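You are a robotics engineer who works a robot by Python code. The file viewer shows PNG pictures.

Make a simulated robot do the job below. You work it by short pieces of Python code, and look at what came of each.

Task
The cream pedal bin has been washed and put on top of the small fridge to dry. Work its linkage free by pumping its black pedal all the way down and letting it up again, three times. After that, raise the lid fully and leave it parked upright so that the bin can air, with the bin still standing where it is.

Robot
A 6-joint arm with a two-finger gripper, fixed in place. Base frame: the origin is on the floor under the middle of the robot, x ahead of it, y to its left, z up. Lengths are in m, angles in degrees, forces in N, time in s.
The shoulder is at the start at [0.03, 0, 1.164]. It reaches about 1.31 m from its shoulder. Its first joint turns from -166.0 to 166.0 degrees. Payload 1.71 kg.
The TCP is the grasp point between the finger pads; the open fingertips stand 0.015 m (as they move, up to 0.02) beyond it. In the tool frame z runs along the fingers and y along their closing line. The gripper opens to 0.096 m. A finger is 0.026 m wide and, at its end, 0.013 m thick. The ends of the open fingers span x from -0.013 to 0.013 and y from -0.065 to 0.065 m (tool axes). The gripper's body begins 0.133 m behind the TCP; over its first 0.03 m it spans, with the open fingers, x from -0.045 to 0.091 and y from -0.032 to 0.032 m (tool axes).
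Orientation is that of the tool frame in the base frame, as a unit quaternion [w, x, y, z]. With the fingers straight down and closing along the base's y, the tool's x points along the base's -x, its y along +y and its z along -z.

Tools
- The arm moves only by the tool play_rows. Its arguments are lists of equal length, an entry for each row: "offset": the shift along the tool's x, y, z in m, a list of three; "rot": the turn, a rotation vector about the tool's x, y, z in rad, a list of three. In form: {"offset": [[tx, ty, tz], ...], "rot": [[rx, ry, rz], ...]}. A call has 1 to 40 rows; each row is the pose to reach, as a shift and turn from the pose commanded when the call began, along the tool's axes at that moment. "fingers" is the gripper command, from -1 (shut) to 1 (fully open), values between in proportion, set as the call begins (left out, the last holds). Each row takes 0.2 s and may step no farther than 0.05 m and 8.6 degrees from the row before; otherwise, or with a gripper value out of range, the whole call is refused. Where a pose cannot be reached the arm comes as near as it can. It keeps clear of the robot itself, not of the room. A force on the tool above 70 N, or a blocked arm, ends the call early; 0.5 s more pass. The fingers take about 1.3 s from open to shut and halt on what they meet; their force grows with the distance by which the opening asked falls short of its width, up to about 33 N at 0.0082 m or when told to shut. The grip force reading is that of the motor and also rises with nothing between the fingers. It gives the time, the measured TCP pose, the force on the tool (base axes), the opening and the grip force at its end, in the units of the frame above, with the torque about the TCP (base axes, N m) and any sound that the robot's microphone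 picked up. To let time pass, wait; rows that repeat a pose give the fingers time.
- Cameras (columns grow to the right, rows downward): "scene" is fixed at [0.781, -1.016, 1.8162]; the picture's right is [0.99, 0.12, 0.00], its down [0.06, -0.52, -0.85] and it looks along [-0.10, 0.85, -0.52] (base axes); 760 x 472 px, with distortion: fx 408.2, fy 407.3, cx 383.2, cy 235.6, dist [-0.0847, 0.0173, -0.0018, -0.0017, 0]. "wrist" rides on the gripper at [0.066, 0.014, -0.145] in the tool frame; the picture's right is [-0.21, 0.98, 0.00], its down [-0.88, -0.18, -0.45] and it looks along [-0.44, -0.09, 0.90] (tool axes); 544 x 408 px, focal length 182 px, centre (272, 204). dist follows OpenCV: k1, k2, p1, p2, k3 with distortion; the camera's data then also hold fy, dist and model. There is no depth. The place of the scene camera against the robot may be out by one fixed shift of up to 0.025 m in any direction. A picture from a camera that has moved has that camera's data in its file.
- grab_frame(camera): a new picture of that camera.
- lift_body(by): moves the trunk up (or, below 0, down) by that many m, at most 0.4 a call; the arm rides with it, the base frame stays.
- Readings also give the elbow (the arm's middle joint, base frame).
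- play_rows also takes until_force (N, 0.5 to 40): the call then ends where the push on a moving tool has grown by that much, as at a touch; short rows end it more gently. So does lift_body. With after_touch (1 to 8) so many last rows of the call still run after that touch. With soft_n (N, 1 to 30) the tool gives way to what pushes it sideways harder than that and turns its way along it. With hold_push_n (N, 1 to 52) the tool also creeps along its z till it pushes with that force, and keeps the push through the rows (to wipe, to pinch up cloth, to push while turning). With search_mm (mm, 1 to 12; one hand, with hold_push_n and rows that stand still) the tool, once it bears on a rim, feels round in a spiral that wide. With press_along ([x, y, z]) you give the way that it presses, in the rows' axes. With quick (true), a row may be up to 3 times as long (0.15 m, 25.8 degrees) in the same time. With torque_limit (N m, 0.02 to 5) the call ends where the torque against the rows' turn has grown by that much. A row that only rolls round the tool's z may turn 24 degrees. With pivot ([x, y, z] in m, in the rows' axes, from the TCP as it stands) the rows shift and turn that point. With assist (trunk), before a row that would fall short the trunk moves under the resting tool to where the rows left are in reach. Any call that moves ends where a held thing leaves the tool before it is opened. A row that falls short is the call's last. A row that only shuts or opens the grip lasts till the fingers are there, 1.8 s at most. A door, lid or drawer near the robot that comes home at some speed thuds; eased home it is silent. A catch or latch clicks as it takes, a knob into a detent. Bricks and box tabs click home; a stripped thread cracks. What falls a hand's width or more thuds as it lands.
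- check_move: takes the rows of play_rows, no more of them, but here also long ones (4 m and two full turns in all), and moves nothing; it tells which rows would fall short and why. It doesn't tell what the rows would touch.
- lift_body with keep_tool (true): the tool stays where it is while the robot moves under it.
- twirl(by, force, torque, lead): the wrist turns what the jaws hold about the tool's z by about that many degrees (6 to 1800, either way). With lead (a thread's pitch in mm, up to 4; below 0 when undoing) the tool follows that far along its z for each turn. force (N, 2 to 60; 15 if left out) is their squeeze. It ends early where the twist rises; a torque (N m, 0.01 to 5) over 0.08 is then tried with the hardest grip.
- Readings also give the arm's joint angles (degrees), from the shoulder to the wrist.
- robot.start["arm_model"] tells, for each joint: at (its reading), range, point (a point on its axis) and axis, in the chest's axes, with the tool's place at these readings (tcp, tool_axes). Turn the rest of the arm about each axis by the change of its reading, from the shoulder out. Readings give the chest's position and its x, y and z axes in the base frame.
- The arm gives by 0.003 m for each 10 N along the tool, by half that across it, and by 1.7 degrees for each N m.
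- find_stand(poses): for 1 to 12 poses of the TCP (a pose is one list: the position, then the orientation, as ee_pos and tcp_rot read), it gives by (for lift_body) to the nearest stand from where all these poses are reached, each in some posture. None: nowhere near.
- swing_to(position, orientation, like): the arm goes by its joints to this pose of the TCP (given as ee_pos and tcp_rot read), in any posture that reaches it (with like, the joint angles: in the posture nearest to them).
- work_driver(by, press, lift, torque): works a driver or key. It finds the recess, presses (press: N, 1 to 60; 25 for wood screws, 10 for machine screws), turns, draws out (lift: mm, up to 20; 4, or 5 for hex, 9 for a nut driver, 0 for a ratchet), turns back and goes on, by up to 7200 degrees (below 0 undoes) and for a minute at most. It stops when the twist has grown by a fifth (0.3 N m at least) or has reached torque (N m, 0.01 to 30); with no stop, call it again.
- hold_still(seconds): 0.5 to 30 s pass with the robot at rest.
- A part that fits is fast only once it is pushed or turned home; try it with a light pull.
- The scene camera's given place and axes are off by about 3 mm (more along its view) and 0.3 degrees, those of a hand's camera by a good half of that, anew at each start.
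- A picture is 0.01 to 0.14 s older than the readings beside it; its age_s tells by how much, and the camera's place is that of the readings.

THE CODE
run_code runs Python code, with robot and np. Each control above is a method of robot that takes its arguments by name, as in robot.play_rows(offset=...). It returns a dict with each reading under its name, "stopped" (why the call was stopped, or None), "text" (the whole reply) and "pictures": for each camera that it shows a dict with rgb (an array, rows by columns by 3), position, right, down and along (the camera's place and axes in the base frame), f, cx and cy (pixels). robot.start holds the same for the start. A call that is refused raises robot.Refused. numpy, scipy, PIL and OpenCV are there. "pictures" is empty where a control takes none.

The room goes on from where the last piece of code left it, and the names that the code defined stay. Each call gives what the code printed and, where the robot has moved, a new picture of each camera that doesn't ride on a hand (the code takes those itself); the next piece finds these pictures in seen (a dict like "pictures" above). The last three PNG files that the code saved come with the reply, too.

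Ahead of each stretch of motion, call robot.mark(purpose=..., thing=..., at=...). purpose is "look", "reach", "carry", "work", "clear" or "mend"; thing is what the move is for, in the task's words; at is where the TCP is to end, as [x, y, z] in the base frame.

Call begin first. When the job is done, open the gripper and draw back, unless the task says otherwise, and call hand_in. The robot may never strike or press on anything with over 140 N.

Request:
begin()

```text
The code runs in /workdir/runs/start0.
time: 0.0
ee_pos: [0.5223, -0.1421, 1.6983]
tcp_rot: [-0.001, 0.0, 1.0, 0.0]
wrist_force: [-0.5, -0.9, -0.5]
moment: [-0.04, 0.0, -0.03]
grip_width: 0.0961
grasp_force: 0.0
joint angles: [16.9, 3.6, 0.0, 49.8, 0.2, 89.2, -16.9]
elbow: [0.0581, -0.008, 1.6629]
trunk travel left (down, up): [-0.331, 0.059]
chest position: [0.0191, -0.0005, 1.1638]
chest axes: [[0.9999, 0.0, -0.0156], [0.0, 1.0, 0.0], [0.0156, 0.0, 0.9999]]
at 0 s; pictures: scene
```

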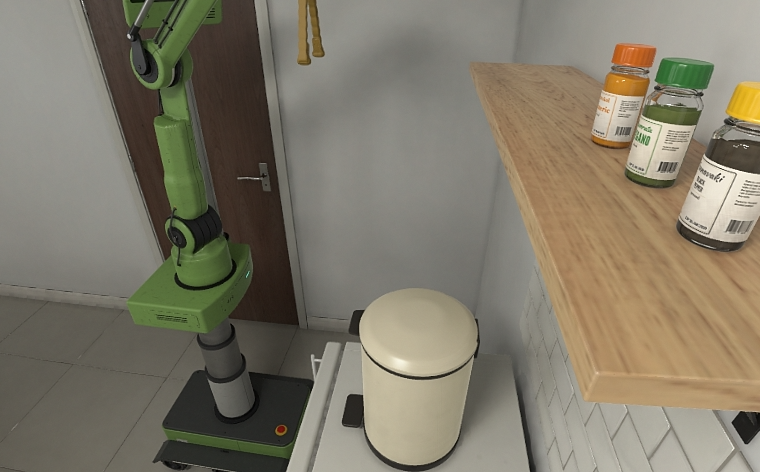

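```python
from PIL import Image
import cv2
print({k:v for k,v in robot.start.items() if k not in('pictures',)})
p=robot.start['pictures']['scene']; print({k:v for k,v in p.items() if k!='rgb'})
S0=p
Image.fromarray(p['rgb']).crop((290,250,560,472)).resize((1350,1110),Image.BICUBIC).save('s.png')
r=robot.grab_frame(camera='wrist'); W0=r['pictures']['wrist']; print({k:v for k,v in W0.items() if k!='rgb'})
Image.fromarray(W0['rgb']).resize((1360,1020),Image.BICUBIC).save('w.png')
```

```text
{'stopped': None, 'text': 'time: 0.0\nee_pos: [0.5223, -0.1421, 1.6983]\ntcp_rot: [-0.001, 0.0, 1.0, 0.0]\nwrist_force: [-0.5, -0.9, -0.5]\nmoment: [-0.04, 0.0, -0.03]\ngrip_width: 0.0961\ngrasp_force: 0.0\njoint angles: [16.9, 3.6, 0.0, 49.8, 0.2, 89.2, -16.9]\nelbow: [0.0581, -0.008, 1.6629]\ntrunk travel left (down, up): [-0.331, 0.059]\nchest position: [0.0191, -0.0005, 1.1638]\nchest axes: [[0.9999, 0.0, -0.0156], [0.0, 1.0, 0.0], [0.0156, 0.0, 0.9999]]', 'time': 0.0, 'ee_pos': [0.5223, -0.1421, 1.6983], 'tcp_rot': [-0.001, 0.0, 1.0, 0.0], 'wrist_force': [-0.5, -0.9, -0.5], 'moment': [-0.04, 0.0, -0.03], 'grip_width': 0.0961, 'grasp_force': 0.0, 'joint angles': [16.9, 3.6, 0.0, 49.8, 0.2, 89.2, -16.9], 'elbow': [0.0581, -0.008, 1.6629], 'trunk travel left (down, up)': [-0.331, 0.059], 'chest position': [0.0191, -0.0005, 1.1638], 'chest axes': [[0.9999, 0.0, -0.0156], [0.0, 1.0, 0.0], [0.0156, 0.0, 0.9999]], 'arm_model': {'at': [16.92, 3.56, 0.0, 49.83, 0.2, 89.19, -16.92], 'range': [[-164.0, 164.0], [-52.0, 84.0], [0.0, 0.0], [28.0, 167.0], [-164.0, 164.0], [-115.0, 115.0], [-172.0, 172.0]], 'point': [[0.0146, 0.0, -0.1774], [0.0118, 0.0, 0.0006], [0.0184, -0.0027, 0.1502], [0.0337, -0.009, 0.4992], [0.3659, -0.1115, 0.8017], [0.4615, -0.1406, 0.8032], [0.4635, -0.1407, 0.7382]],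 'axis': [[0.0156, 0.0, -0.9999], [0.0, 0.0, 0.0], [0.0, 0.0, 0.0], [0.0, 0.0, 0.0], [0.9566, -0.2911, 0.0149], [0.291, 0.9567, 0.0081], [0.0301, -0.0008, -0.9996]], 'slides': [False, False, False, False, False, False, False], 'tcp': [0.4691, -0.1408, 0.5513], 'tool_axes': [[-0.9996, 0.0, -0.0301], [0.0001, 1.0, -0.0008], [0.0301, -0.0008, -0.9996]]}}
{'position': array([ 0.781 , -1.016 ,  1.8162]), 'right': array([0.9925, 0.1224, 0.    ]), 'down': array([ 0.0642, -0.5203, -0.8516]), 'along': array([-0.1043,  0.8452, -0.5242]), 'f': 408.2, 'cx': 383.2, 'cy': 235.6, 'fy': 407.3, 'dist': array([-0.0847,  0.0173, -0.0018, -0.0017,  0.    ]), 'model': 'radial', 'age_s': 0.042}
{'position': array([ 0.4576, -0.1268,  1.8438]), 'right': array([0.2068, 0.9784, 0.0019]), 'down': array([ 0.8763, -0.186 ,  0.4445]), 'along': array([ 0.4352, -0.0902, -0.8958]), 'f': 181.7, 'cx': 272.0, 'cy': 204.0, 'age_s': 0.029}
at 0 s; pictures: s.png, w.png
```

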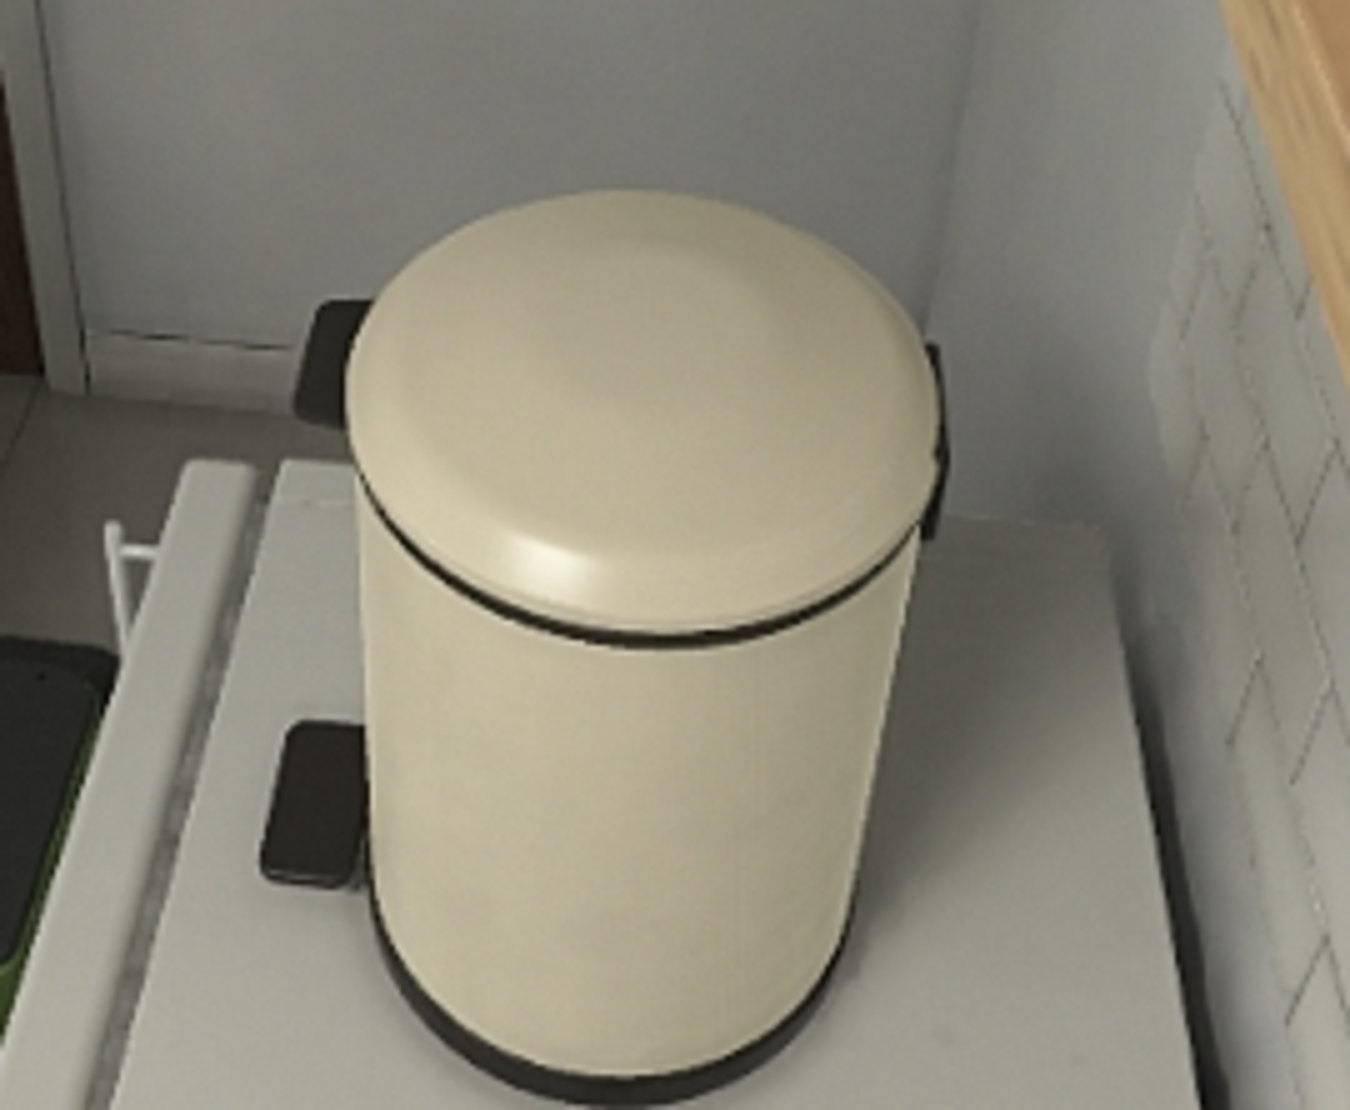

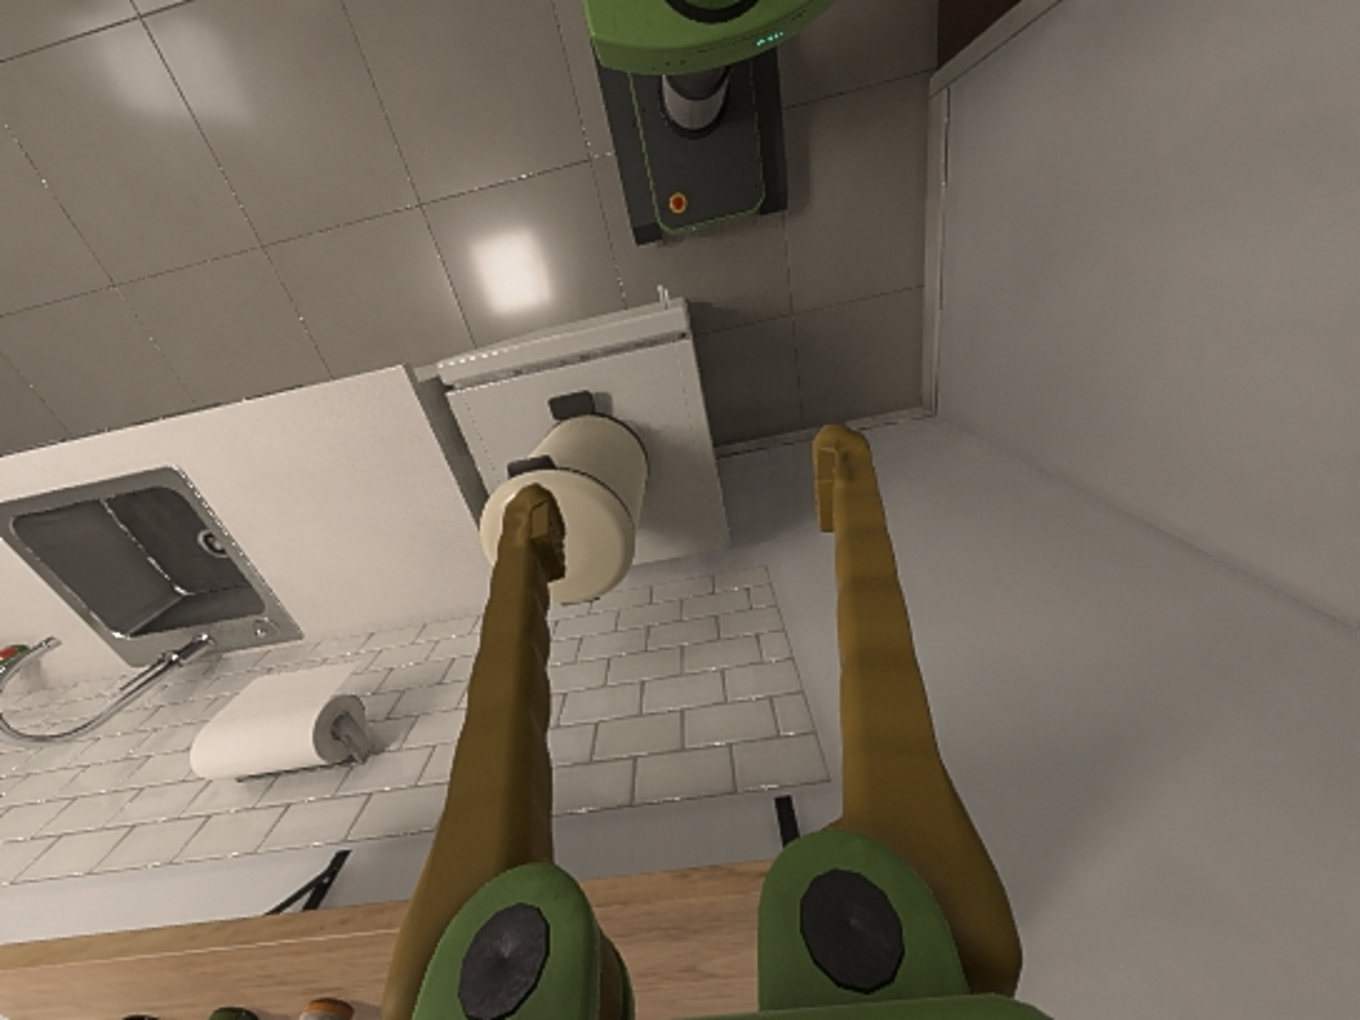

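```python
from scipy.spatial.transform import Rotation as R
def ray(p,u,v):
    K=np.array([[p['f'],0,p['cx']],[0,p.get('fy',p['f']),p['cy']],[0,0,1]])
    d=np.array(p.get('dist',np.zeros(5)),float)
    x,y=cv2.undistortPoints(np.array([[[u,v]]],float),K,d)[0,0]
    r=x*np.array(p['right'])+y*np.array(p['down'])+np.array(p['along'])
    return np.array(p['position']),r/np.linalg.norm(r)
def proj(p,X):
    X=np.atleast_2d(X)-np.array(p['position'])
    c=np.stack([X@p['right'],X@p['down'],X@p['along']],1)
    K=np.array([[p['f'],0,p['cx']],[0,p.get('fy',p['f']),p['cy']],[0,0,1]])
    d=np.array(p.get('dist',np.zeros(5)),float)
    return cv2.projectPoints(c,np.zeros(3),np.zeros(3),K,d)[0][:,0]
def tri(*obs):
    A=np.zeros((3,3));b=np.zeros(3);rs=[]
    for p,u,v in obs:
        o,d=ray(p,u,v);M=np.eye(3)-np.outer(d,d);A+=M;b+=M@o;rs.append((o,M))
    X=np.linalg.solve(A,b)
    return X.round(4),[round(float(np.linalg.norm(M@(X-o))),4) for o,M in rs]
def onz(p,u,v,z):
    o,d=ray(p,u,v);return (o+d*(z-o[2])/d[2]).round(4)
def crop(p,box,s,name,gamma=1):
    im=(255*(p['rgb']/255.)**gamma).astype(np.uint8)
    im=Image.fromarray(im).crop(box);im=im.resize((im.width*s,im.height*s),Image.BICUBIC);im.save(name)
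crop(W0,(165,105,305,255),8,'w.png',.8)
crop(S0,(300,290,420,440),8,'s.png',.7)
crop(S0,(270,0,370,90),10,'s2.png',.7)
print(proj(S0,[[.5223,-.1421-.054,1.6983-.015],[.5223,-.1421+.054,1.6983-.015]]))
```

```text
[[303.42300159  67.79103822]
 [317.73110429  59.64589263]]
at 0 s; pictures: w.png, s.png, s2.png
```

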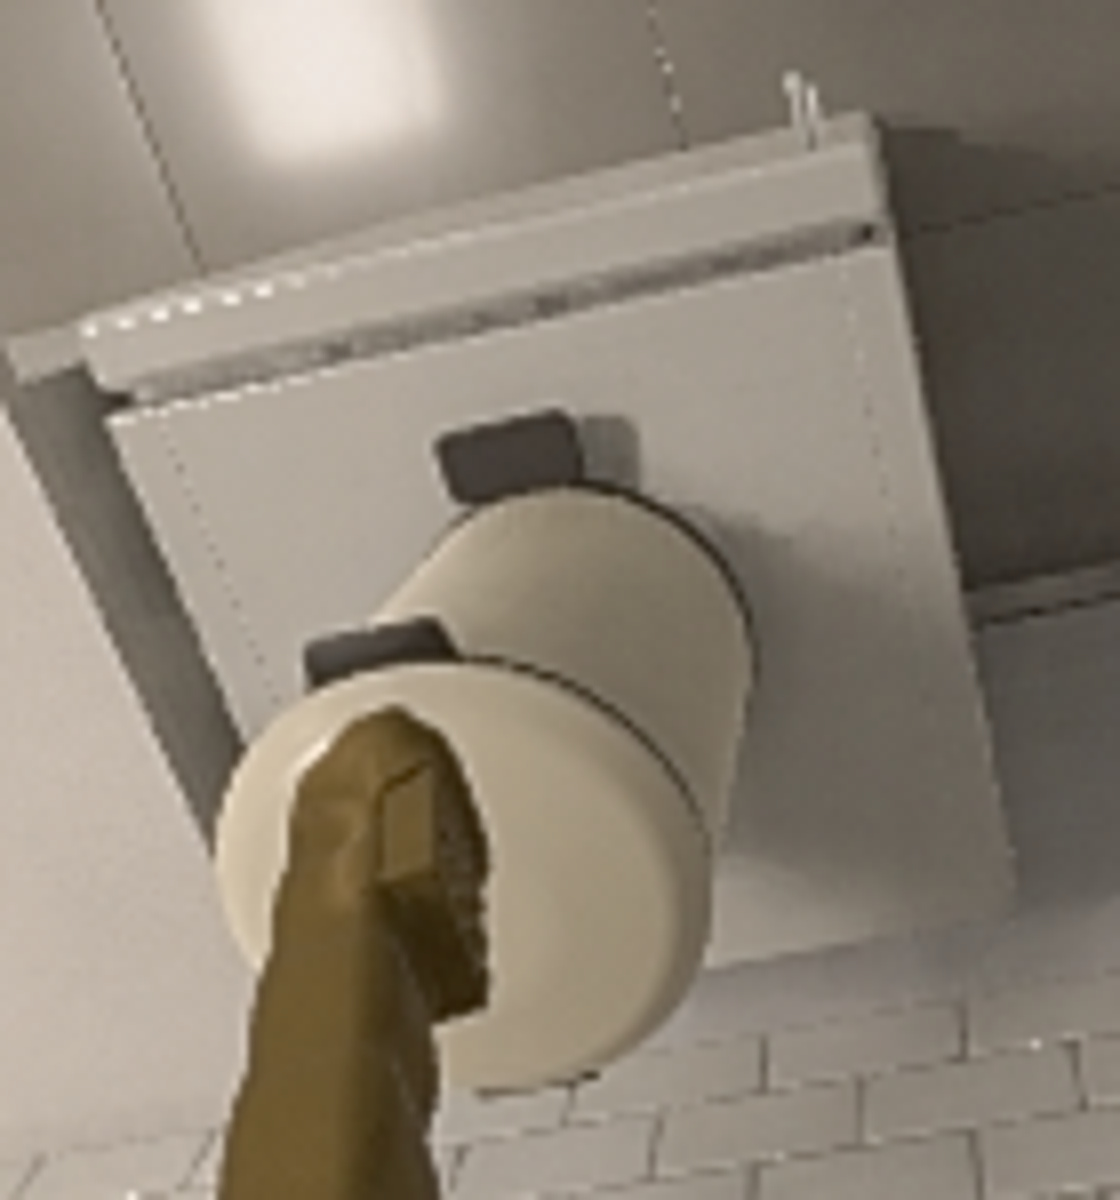

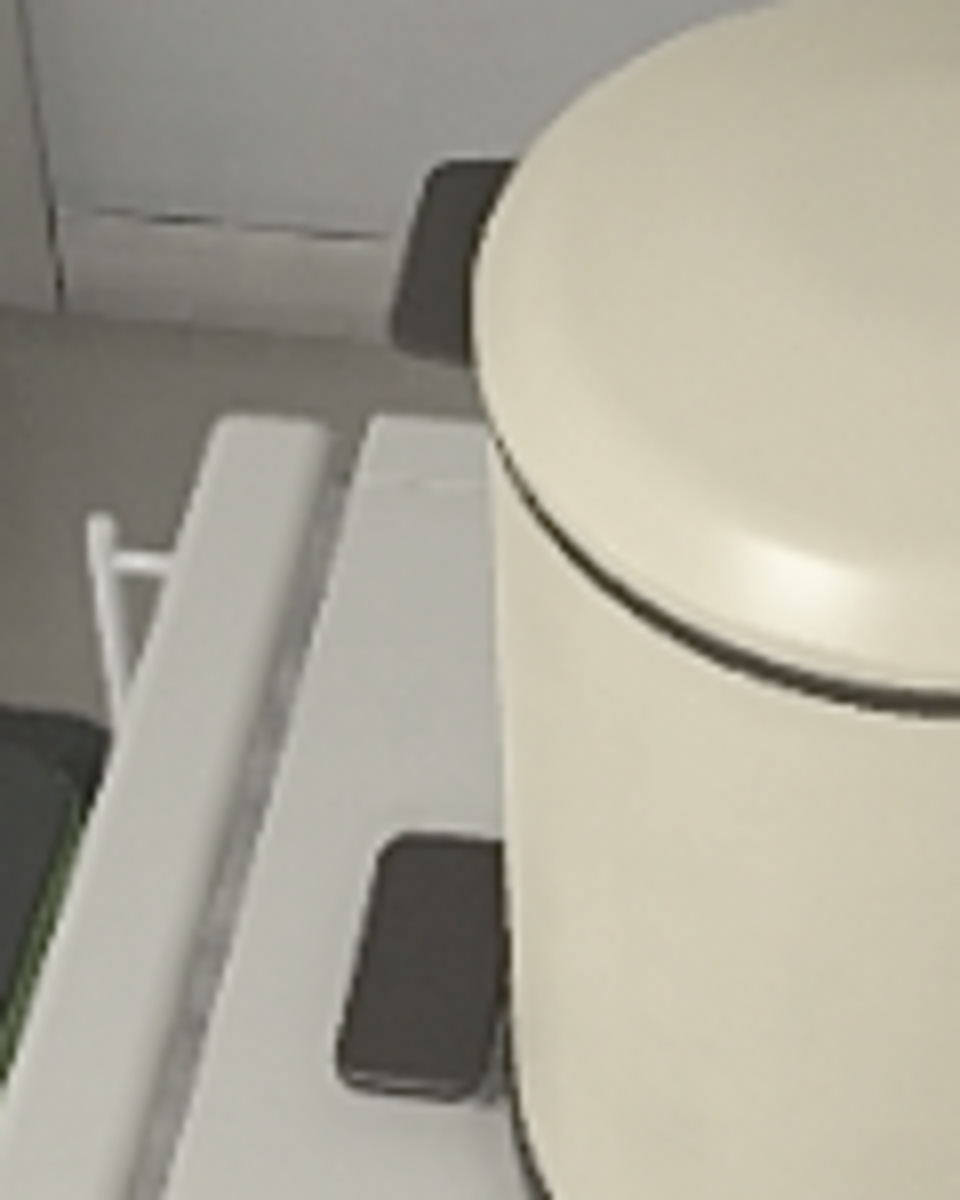

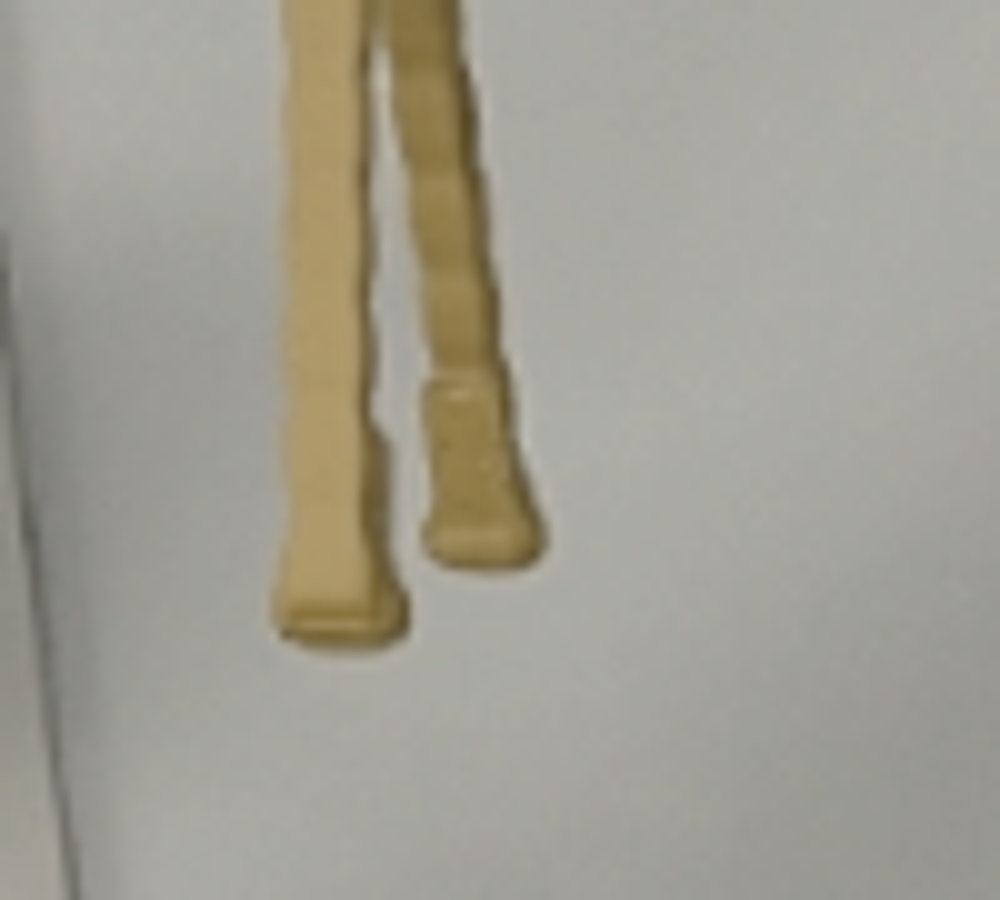

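```python
w=lambda x,y:(W0,165+x/8-.5,105+y/8-.5)
s=lambda x,y:(S0,300+x/8-.5,290+y/8-.5)
for dz in (0,-.007):
    S0=dict(robot.start['pictures']['scene']);S0['position']=S0['position']+np.array([0,0,dz])
    print('pedal front -y',tri(w(432,438),s(330,1078)))
    print('pedal front +y',tri(w(570,403),s(388,832)))
    print('tab -y',tri(w(299,645),s(387,345)))
    print('tab +y',tri(w(436,612),s(432,160)))
    print('fridge corner',tri(w(893,248),s(372,417)))
    print('handle top',tri(w(792,78),s(100,518)))
    print('estop',tri((W0,678/2.5-.5,202/2.5-.5),(S0,281,430)))
    print('hinge +y',tri(w(598,1075),(S0,290+938/5-.5,250+345/5-.5)))
```

```text
pedal front -y (array([ 0.6053, -0.4382,  0.9024]), [0.0006, 0.0006])
pedal front +y (array([ 0.604 , -0.3449,  0.9   ]), [0.0006, 0.0006])
tab -y (array([ 0.6352, -0.4273,  1.2119]), [0.0004, 0.0004])
tab +y (array([ 0.6335, -0.3592,  1.2139]), [0.0014, 0.0014])
fridge corner (array([ 0.556 , -0.1258,  0.8633]), [0.0027, 0.0027])
handle top (array([ 0.4512, -0.1666,  0.8342]), [0.0003, 0.0003])
estop (array([ 0.2398, -0.0884,  0.2538]), [0.0018, 0.0018])
hinge +y (array([ 0.8985, -0.3604,  1.2164]), [0.0024, 0.0024])
pedal front -y (array([ 0.6059, -0.4397,  0.8979]), [0.0008, 0.0008])
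pedal front +y (array([ 0.6045, -0.3462,  0.8949]), [0.0003, 0.0003])
tab -y (array([ 0.6362, -0.4296,  1.2074]), [0.0001, 0.0001])
tab +y (array([ 0.6344, -0.3612,  1.2089]), [0.0009, 0.0009])
fridge corner (array([ 0.5564, -0.1259,  0.8566]), [0.003, 0.003])
handle top (array([ 0.4512, -0.1669,  0.8275]), [0.0003, 0.0003])
estop (array([ 0.2392, -0.088 ,  0.2461]), [0.0014, 0.0014])
hinge +y (array([ 0.8995, -0.3622,  1.2122]), [0.0007, 0.0007])
at 0 s; pictures: none, as the robot has not moved
```

```python
def plane_of(p,a,b):
    o,d1=ray(p,*a);_,d2=ray(p,*b);n=np.cross(d1,d2);return o,n/np.linalg.norm(n)
def hit(p,u,v,pl):
    o,d=ray(p,u,v);return (o+d*((pl[0]-o)@pl[1])/(d@pl[1])).round(3)
pl=plane_of(W0,(0,970/2.5),(390/2.5,930/2.5))
print('shelf top edge',hit(S0,470,63,pl),hit(S0,596,374,pl))
pl=plane_of(W0,(0,943/2.5),(770/2.5,860/2.5))
print('shelf bottom edge',hit(S0,586,402,pl))
from scipy.optimize import least_squares
def fitc(P):
    r=least_squares(lambda q:np.hypot(P[:,0]-q[0],P[:,1]-q[1])-q[2],[.77,-.39,.11]);return r.x.round(4),np.abs(r.fun).max().round(4)
ring=[(362,480),(400,530),(470,590),(560,628),(660,640),(760,625),(850,582),(910,525)]
for z in(1.195,1.205): print(z,fitc(np.array([onz(S0,290+x/5-.5,250+y/5-.5,z) for x,y in ring])))
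base=[(372,920),(400,985),(470,1060),(550,1098),(620,1106),(720,1085),(800,1025),(850,940)]
for z in(.85,.857): print(z,fitc(np.array([onz(S0,290+x/5-.5,250+y/5-.5,z) for x,y in base])))
print('fridge back',onz(S0,511,354,.856),onz(*w(1020,912),.856), 'front',onz(*w(80,325),.856),onz(*w(865,140),.856))
print('wall', onz(W0,925/2.5,408/2.5,0),onz(W0,720/2.5,447/2.5,0))
crop(S0,(440,290,510,380),12,'s.png',.7)
crop(S0,(90,0,300,340),4,'s2.png',.7)
```

```text
shelf top edge [ 0.853 -0.071  1.674] [ 0.861 -0.889  1.665]
shelf bottom edge [ 0.863 -0.887  1.643]
1.195 (array([ 0.7768, -0.3938,  0.1212]), np.float64(0.0014))
1.205 (array([ 0.7768, -0.404 ,  0.1192]), np.float64(0.0013))
0.85 (array([ 0.7771, -0.3853,  0.125 ]), np.float64(0.0016))
0.857 (array([ 0.7772, -0.3898,  0.1241]), np.float64(0.0017))
fridge back [ 1.065  -0.1197  0.856 ] [ 1.0639 -0.1238  0.856 ] front [ 0.4958 -0.6535  0.856 ] [ 0.494  -0.1294  0.856 ]
wall [1.1064 0.7617 0.    ] [ 1.0968 -0.0849  0.    ]
at 0 s; pictures: s.png, s2.png
```

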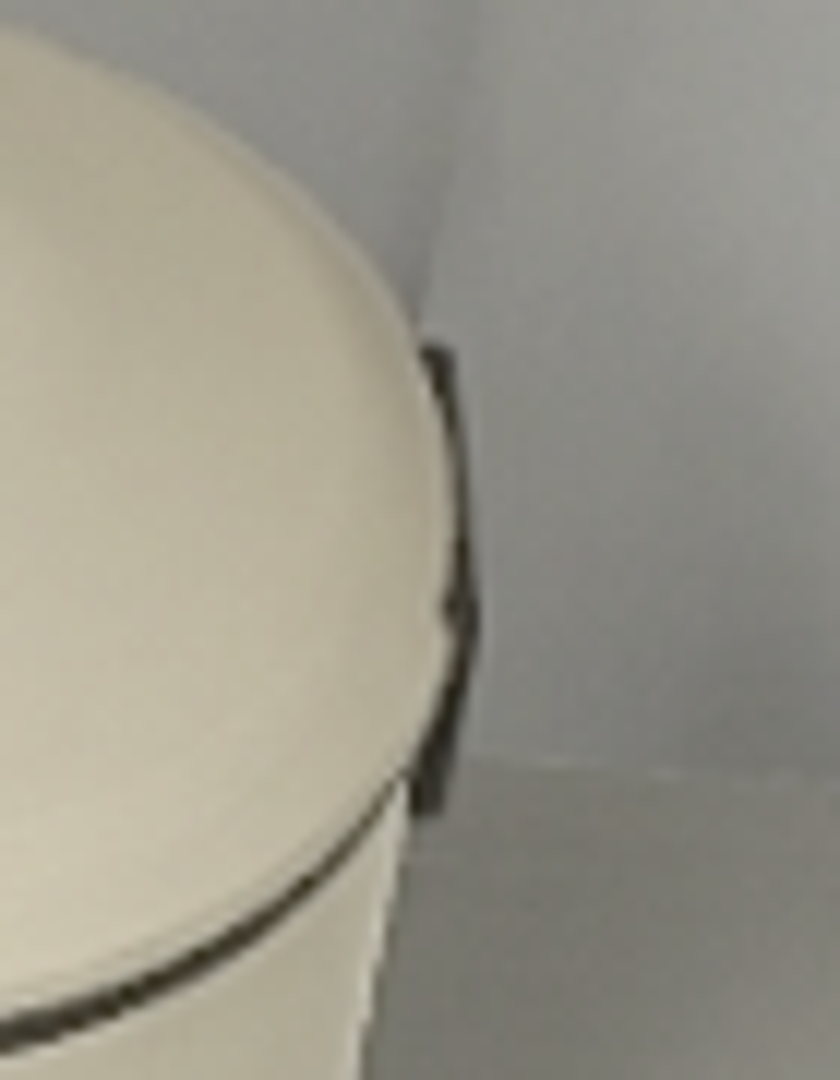

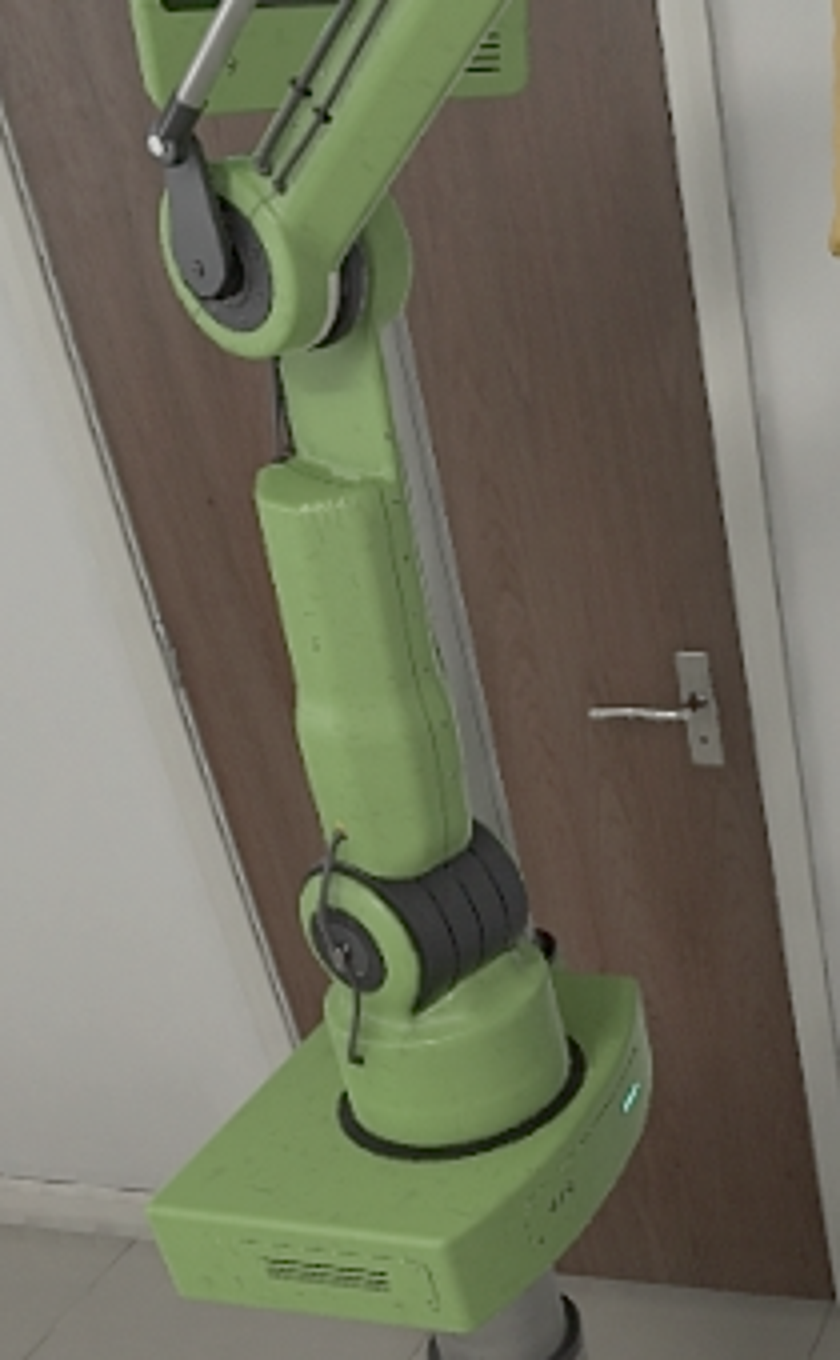

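```python
def RT(t): # tilt from straight down toward +x, degrees
    a=np.radians(t);z=np.array([np.sin(a),0,-np.cos(a)]);y=np.array([0,1.,0]);return R.from_matrix(np.stack([np.cross(y,z),y,z],1))
def qR(q): return R.from_quat([q[1],q[2],q[3],q[0]])
last=robot.start
def rows(poses,base=None):
    p0,R0=base if base is not None else (np.array(last['ee_pos']),qR(last['tcp_rot']))
    return dict(offset=[R0.inv().apply(np.array(p)-p0).tolist() for p,_ in poses],rot=[(R0.inv()*r).as_rotvec().tolist() for _,r in poses])
def play(poses,base=None,**k):
    global last
    last=robot.play_rows(**rows(poses,base),**k);show(last);return last
def show(r):
    print(r['time'],r['ee_pos'],r['tcp_rot'],'F',r['wrist_force'],'M',r['moment'],'w',r['grip_width'],'stop',r['stopped'],[l for l in r['text'].split('\n') if 'sound' in l or 'heard' in l])
def ease(n):
    t=np.arange(1,n+1)/n;return (1-np.cos(np.pi*t))/2
def bez(P,s):
    P=[np.array(p,float) for p in P]
    while len(P)>1:P=[a*(1-s)+b*s for a,b in zip(P[:-1],P[1:])]
    return P[0]
goal=[.592,-.393,1.02]
ps=[(bez([last['ee_pos'],[.53,-.37,1.30],goal],s),RT(25*min(1,s*1.4))) for s in ease(26)]
c=robot.check_move(**rows(ps+[([.622,-.393,.88],RT(25))]));print(c['text'])
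# later lid path
arc=[([.57,-.393,1.05],RT(60)),([.63,-.393,1.17],RT(90)),([.67,-.393,1.33],RT(90)),([.77,-.393,1.42],RT(90)),([.92,-.393,1.45],RT(90))]
print(robot.check_move(**rows(ps+[([.622,-.393,.88],RT(25))]+arc))['text'])
```

```text
every row is in reach
every row is in reach
at 0 s; pictures: scene
```

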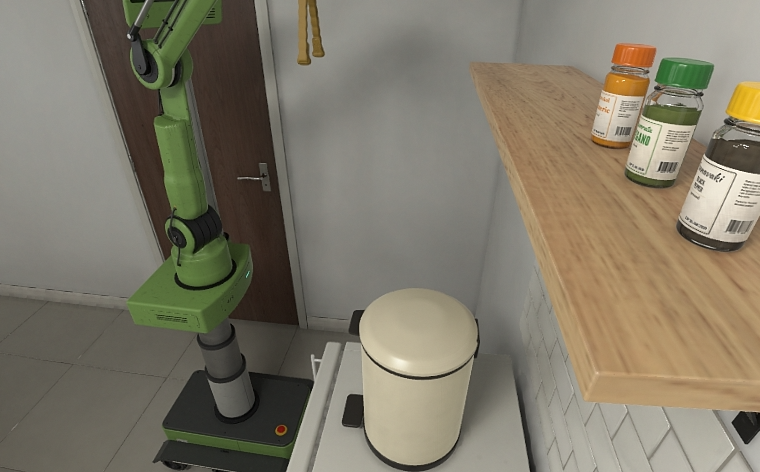

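```python
robot.mark(purpose='reach',thing='black pedal',at=[.622,-.393,.925])
play(ps,fingers=-1)
W1=robot.grab_frame(camera='wrist')['pictures']['wrist']
crop(W1,(0,0,544,408),3,'w.png',.8)
```

```text
6.2 [0.5925, -0.3915, 1.0227] [0.217, -0.001, 0.976, 0.0] F [-0.1, 0.3, 0.6] M [0.01, 0.0, 0.0] w 0.0 stop None []
at 6 s; pictures: scene, w.png
```

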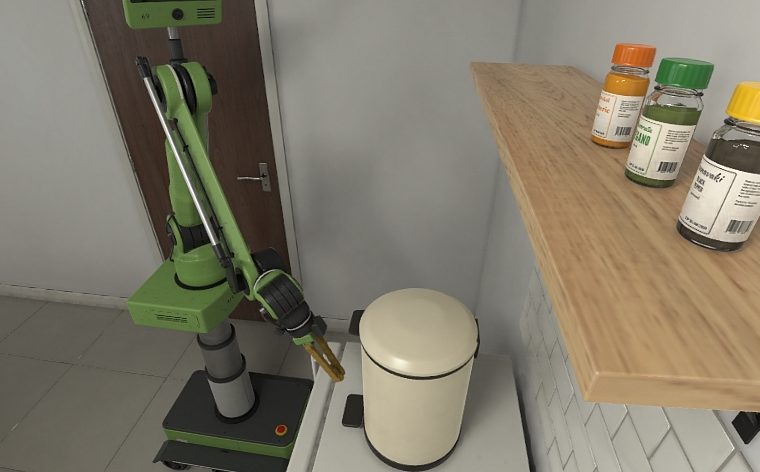

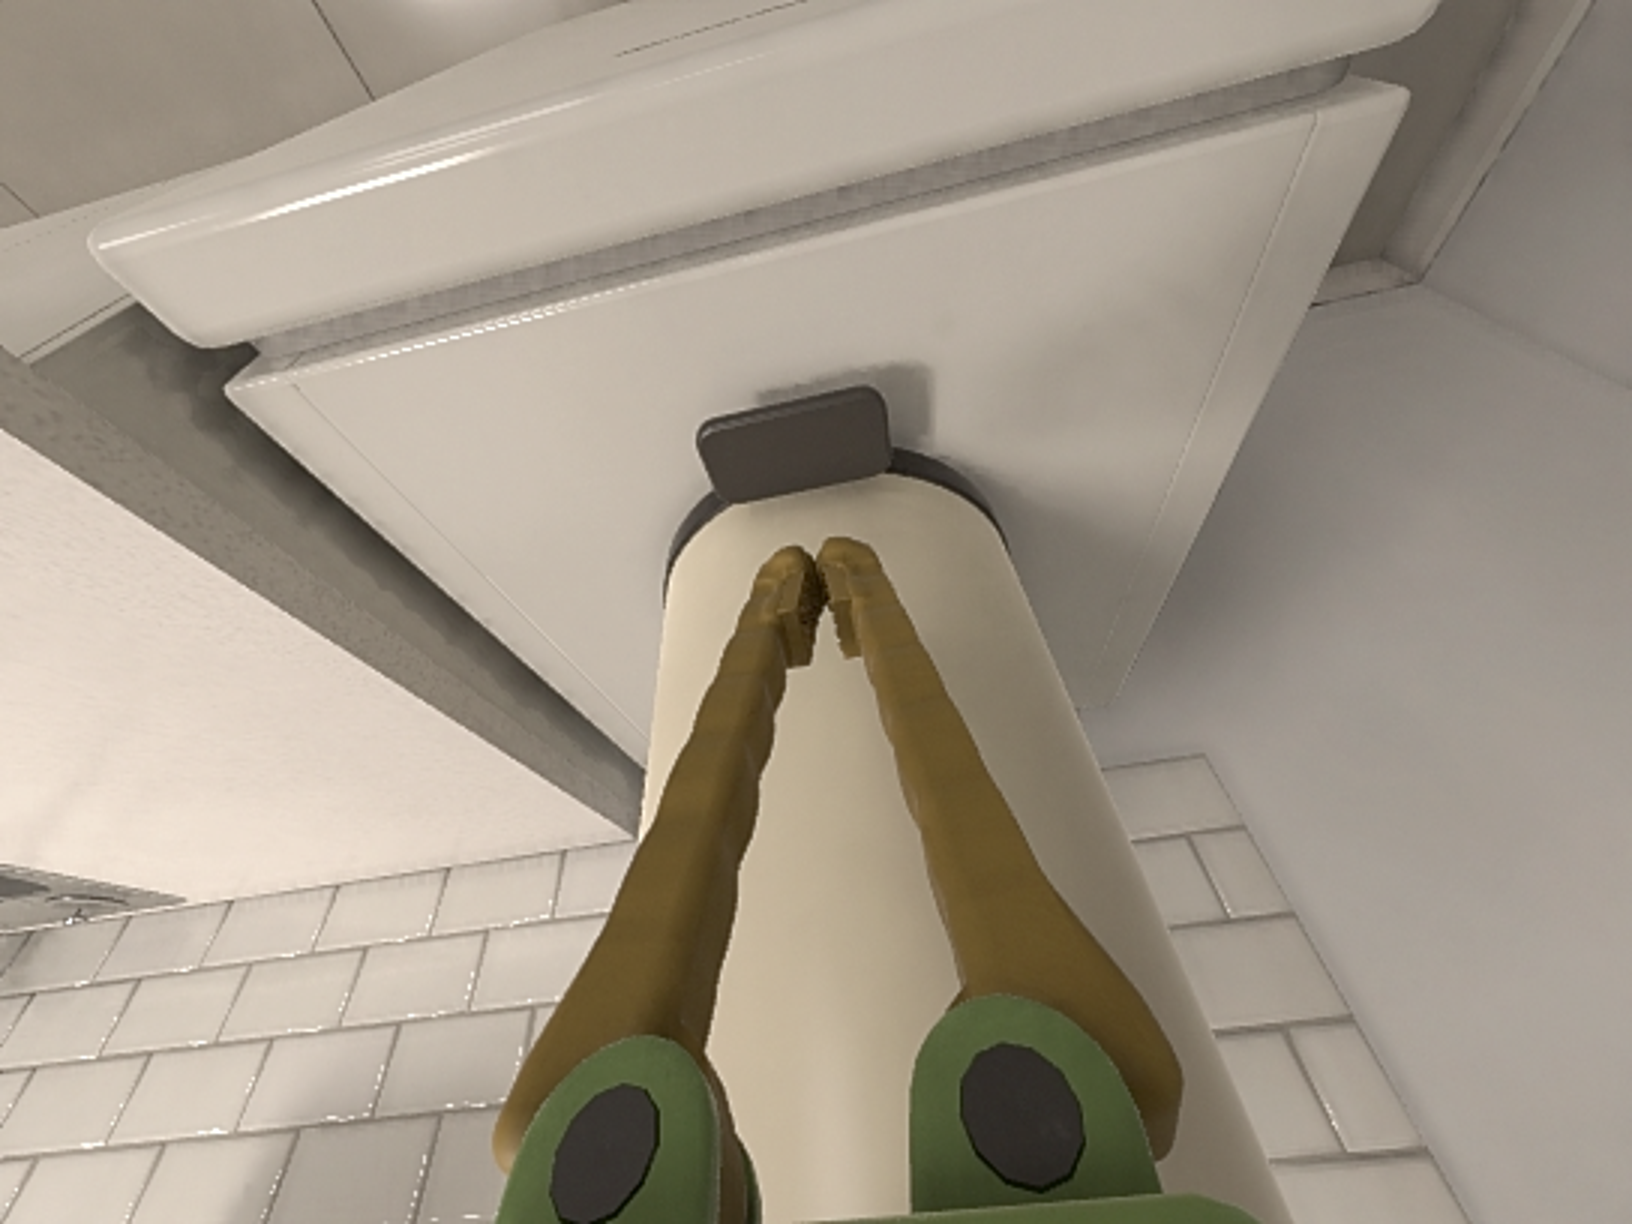

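```python
w1=lambda x,y:(W1,x/3-.5,y/3-.5)
print('front -y',tri(w1(694,434),s(330,1078)),tri(w1(694,434),w(432,438)))
print('front +y',tri(w1(882,386),s(388,832)),tri(w1(882,386),w(570,403)))
print('back -y',tri(w1(724,507),s(474,1088)))
print('fridge corner',tri(w1(1412,90),s(372,417)),tri(w1(1412,90),w(893,248)))
for z in (.89,.897):print([onz(*w1(*a),z) for a in[(694,434),(882,386),(893,470),(724,507)]])
S1=dict(seen['scene']);S1['position']=S0['position']
print(proj(S1,np.array(last['ee_pos'])+qR(last['tcp_rot']).apply([[0,0,0],[0,0,.018],[0.013,0,.018]])))
crop(S1,(300,290,420,440),8,'s.png',.7)
```

```text
front -y (array([ 0.6061, -0.4422,  0.9016]), [0.0002, 0.0002]) (array([ 0.6066, -0.4406,  0.9003]), [0.0018, 0.0018])
front +y (array([ 0.6051, -0.353 ,  0.9016]), [0.002, 0.002]) (array([ 0.6074, -0.3505,  0.8901]), [0.0038, 0.0038])
back -y (array([ 0.65  , -0.4416,  0.9031]), [0.0007, 0.0007])
fridge corner (array([ 0.5556, -0.1373,  0.8636]), [0.0026, 0.0026]) (array([ 0.5605, -0.1248,  0.8459]), [0.0001, 0.0001])
[array([ 0.6132, -0.4453,  0.89  ]), array([ 0.6103, -0.3533,  0.89  ]), array([ 0.6588, -0.352 ,  0.89  ]), array([ 0.6598, -0.4457,  0.89  ])]
[array([ 0.609 , -0.4433,  0.897 ]), array([ 0.6062, -0.354 ,  0.897 ]), array([ 0.6533, -0.3528,  0.897 ]), array([ 0.6542, -0.4438,  0.897 ])]
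[[336.60580841 375.03972287]
 [340.1564107  379.80625509]
 [335.49984104 380.7816945 ]]
at 6 s; pictures: s.png
```

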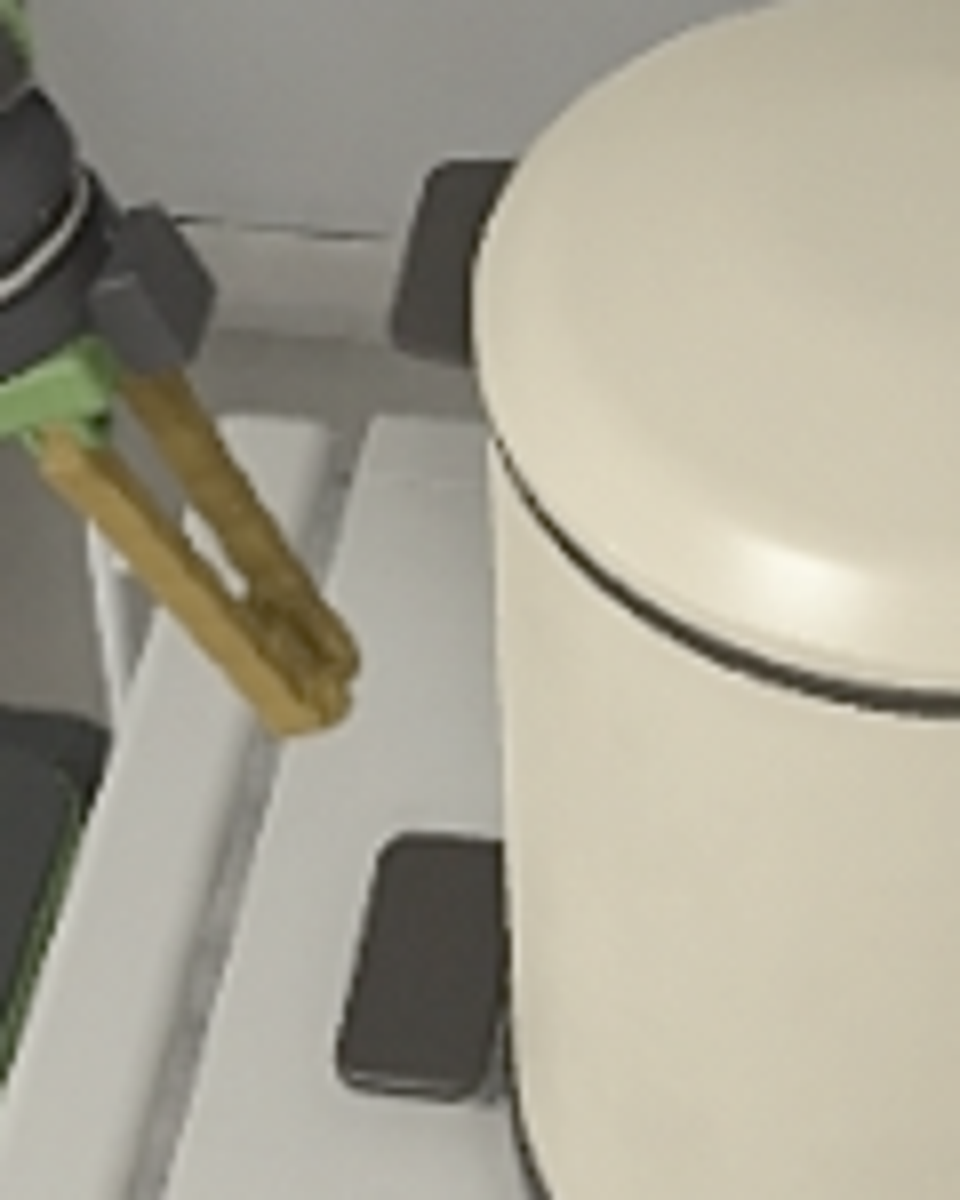

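```python
p0=np.array(last['ee_pos'])
play([(bez([p0,[.623,-.397,.97],[.623,-.397,.934]],s_),RT(25)) for s_ in ease(7)])
robot.mark(purpose='work',thing='black pedal',at=[.623,-.397,.89])
def dz(d,n,dx=0,**k):
    global last
    Rc=RT(25).inv()
    last=robot.play_rows(offset=[Rc.apply([dx*i/n,0,d*i/n]).tolist() for i in range(1,n+1)],rot=[[0,0,0]]*n,**k);show(last);return last
dz(-.026,7,until_force=30)
def scene():
    p=dict(robot.grab_frame(camera='scene')['pictures']['scene']);p['position']=S0['position'];return p
S2=scene();crop(S2,(280,170,560,472),4,'s.png',.8)
W2=robot.grab_frame(camera='wrist')['pictures']['wrist'];crop(W2,(150,100,400,300),5,'w.png',.8)
```

```text
8.0 [0.6232, -0.3969, 0.9312] [0.218, -0.001, 0.976, 0.0] F [0.8, -0.1, -0.5] M [0.02, 0.02, 0.0] w 0.0 stop None []
9.9 [0.6211, -0.3977, 0.9108] [0.218, 0.0, 0.976, -0.002] F [1.7, -0.7, 14.2] M [-0.04, -0.06, 0.0] w 0.0 stop None []
at 10 s; pictures: scene, s.png, w.png
```

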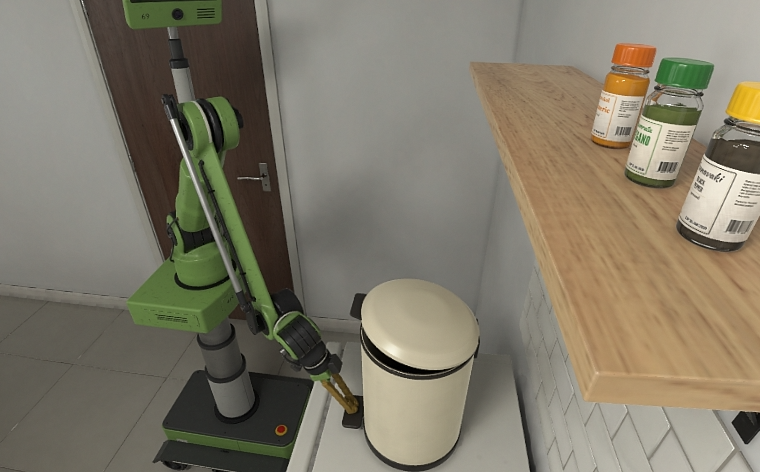

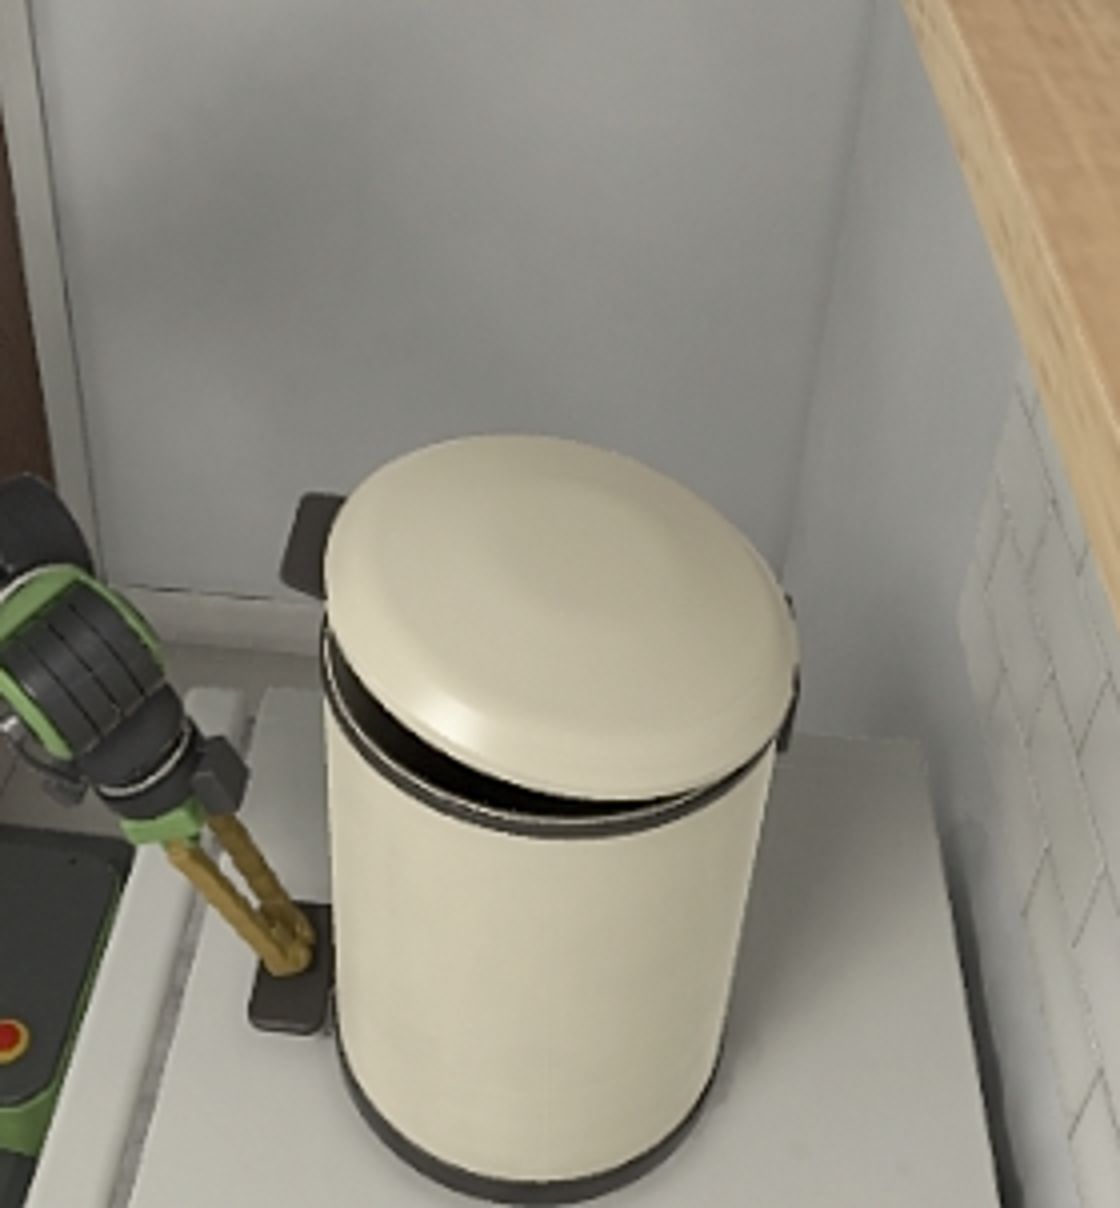

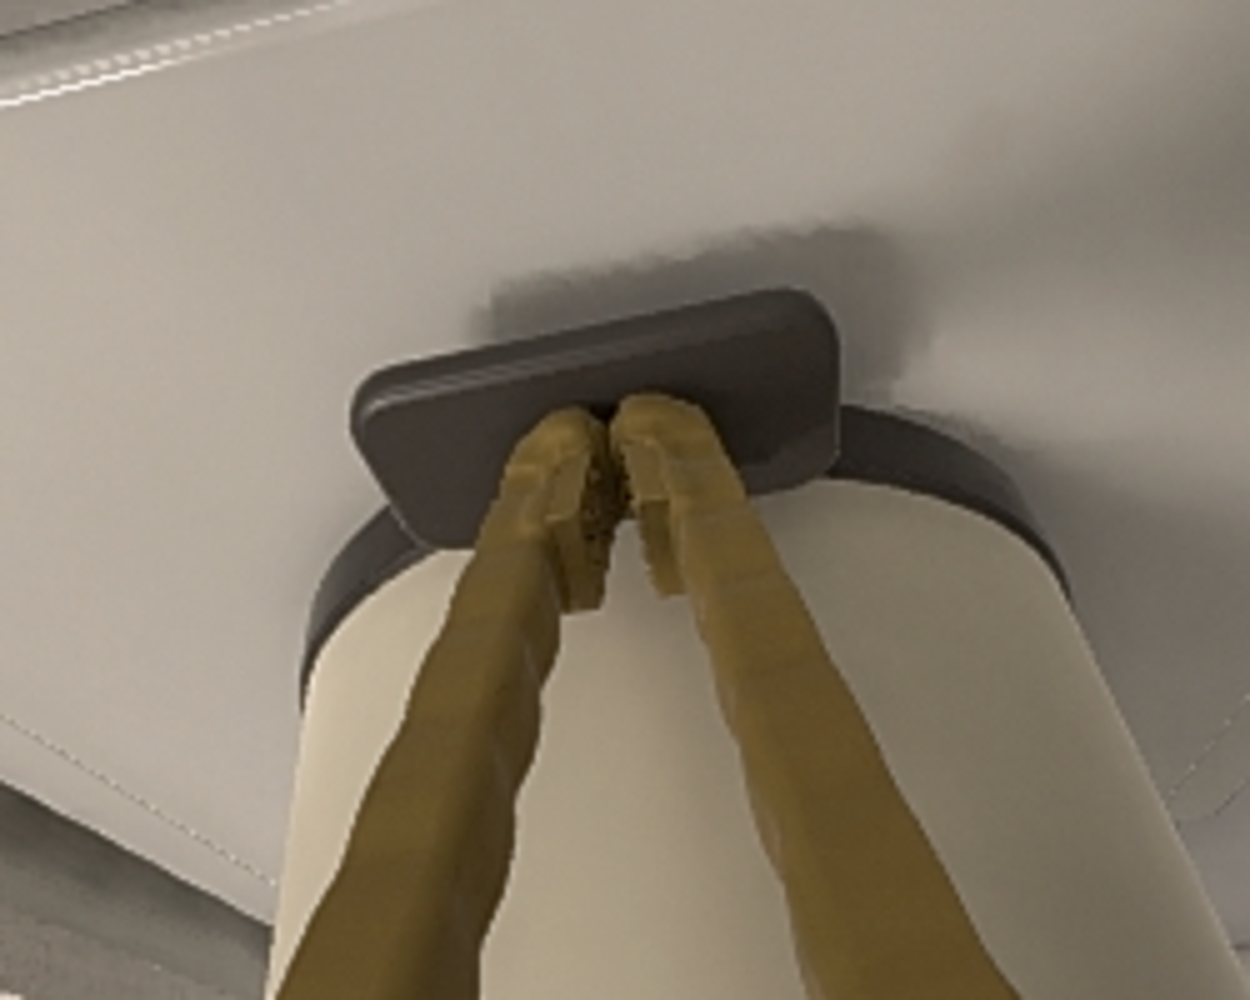

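```python
dz(-.039,13,until_force=11)
S3=scene();crop(S3,(280,150,560,472),4,'s.png',.8)
W3=robot.grab_frame(camera='wrist')['pictures']['wrist'];crop(W3,(150,100,400,300),5,'w.png',.8)
print(last['text'])
```

```text
12.5 [0.6214, -0.3974, 0.8866] [0.217, 0.001, 0.976, 0.0] F [-0.1, -1.0, 3.7] M [0.0, 0.0, -0.01] w 0.0 stop stopped in row 10: the force on the tool changed by as much as was asked; the commanded pose now lies on the row's line, as far along as the tool got ['heard: click']
time: 12.5
ee_pos: [0.6214, -0.3974, 0.8866]
tcp_rot: [0.217, 0.001, 0.976, 0.0]
wrist_force: [-0.1, -1.0, 3.7]
moment: [0.0, 0.0, -0.01]
grip_width: 0.0
grasp_force: 27.7
joint angles: [40.3, 40.5, 0.0, 155.7, 17.4, 70.4, -43.3]
elbow: [0.2738, -0.2093, 1.5437]
joints allow a turn about the tool's z of: [210.0, -130.0]
trunk travel left (down, up): [-0.331, 0.059]
chest position: [0.0191, -0.0006, 1.1637]
chest axes: [[0.9999, 0.0, -0.0156], [0.0, 1.0, 0.0001], [0.0156, -0.0001, 0.9999]]
heard: click
stopped in row 10: the force on the tool changed by as much as was asked; the commanded pose now lies on the row's line, as far along as the tool got
at 13 s; pictures: scene, s.png, w.png
```

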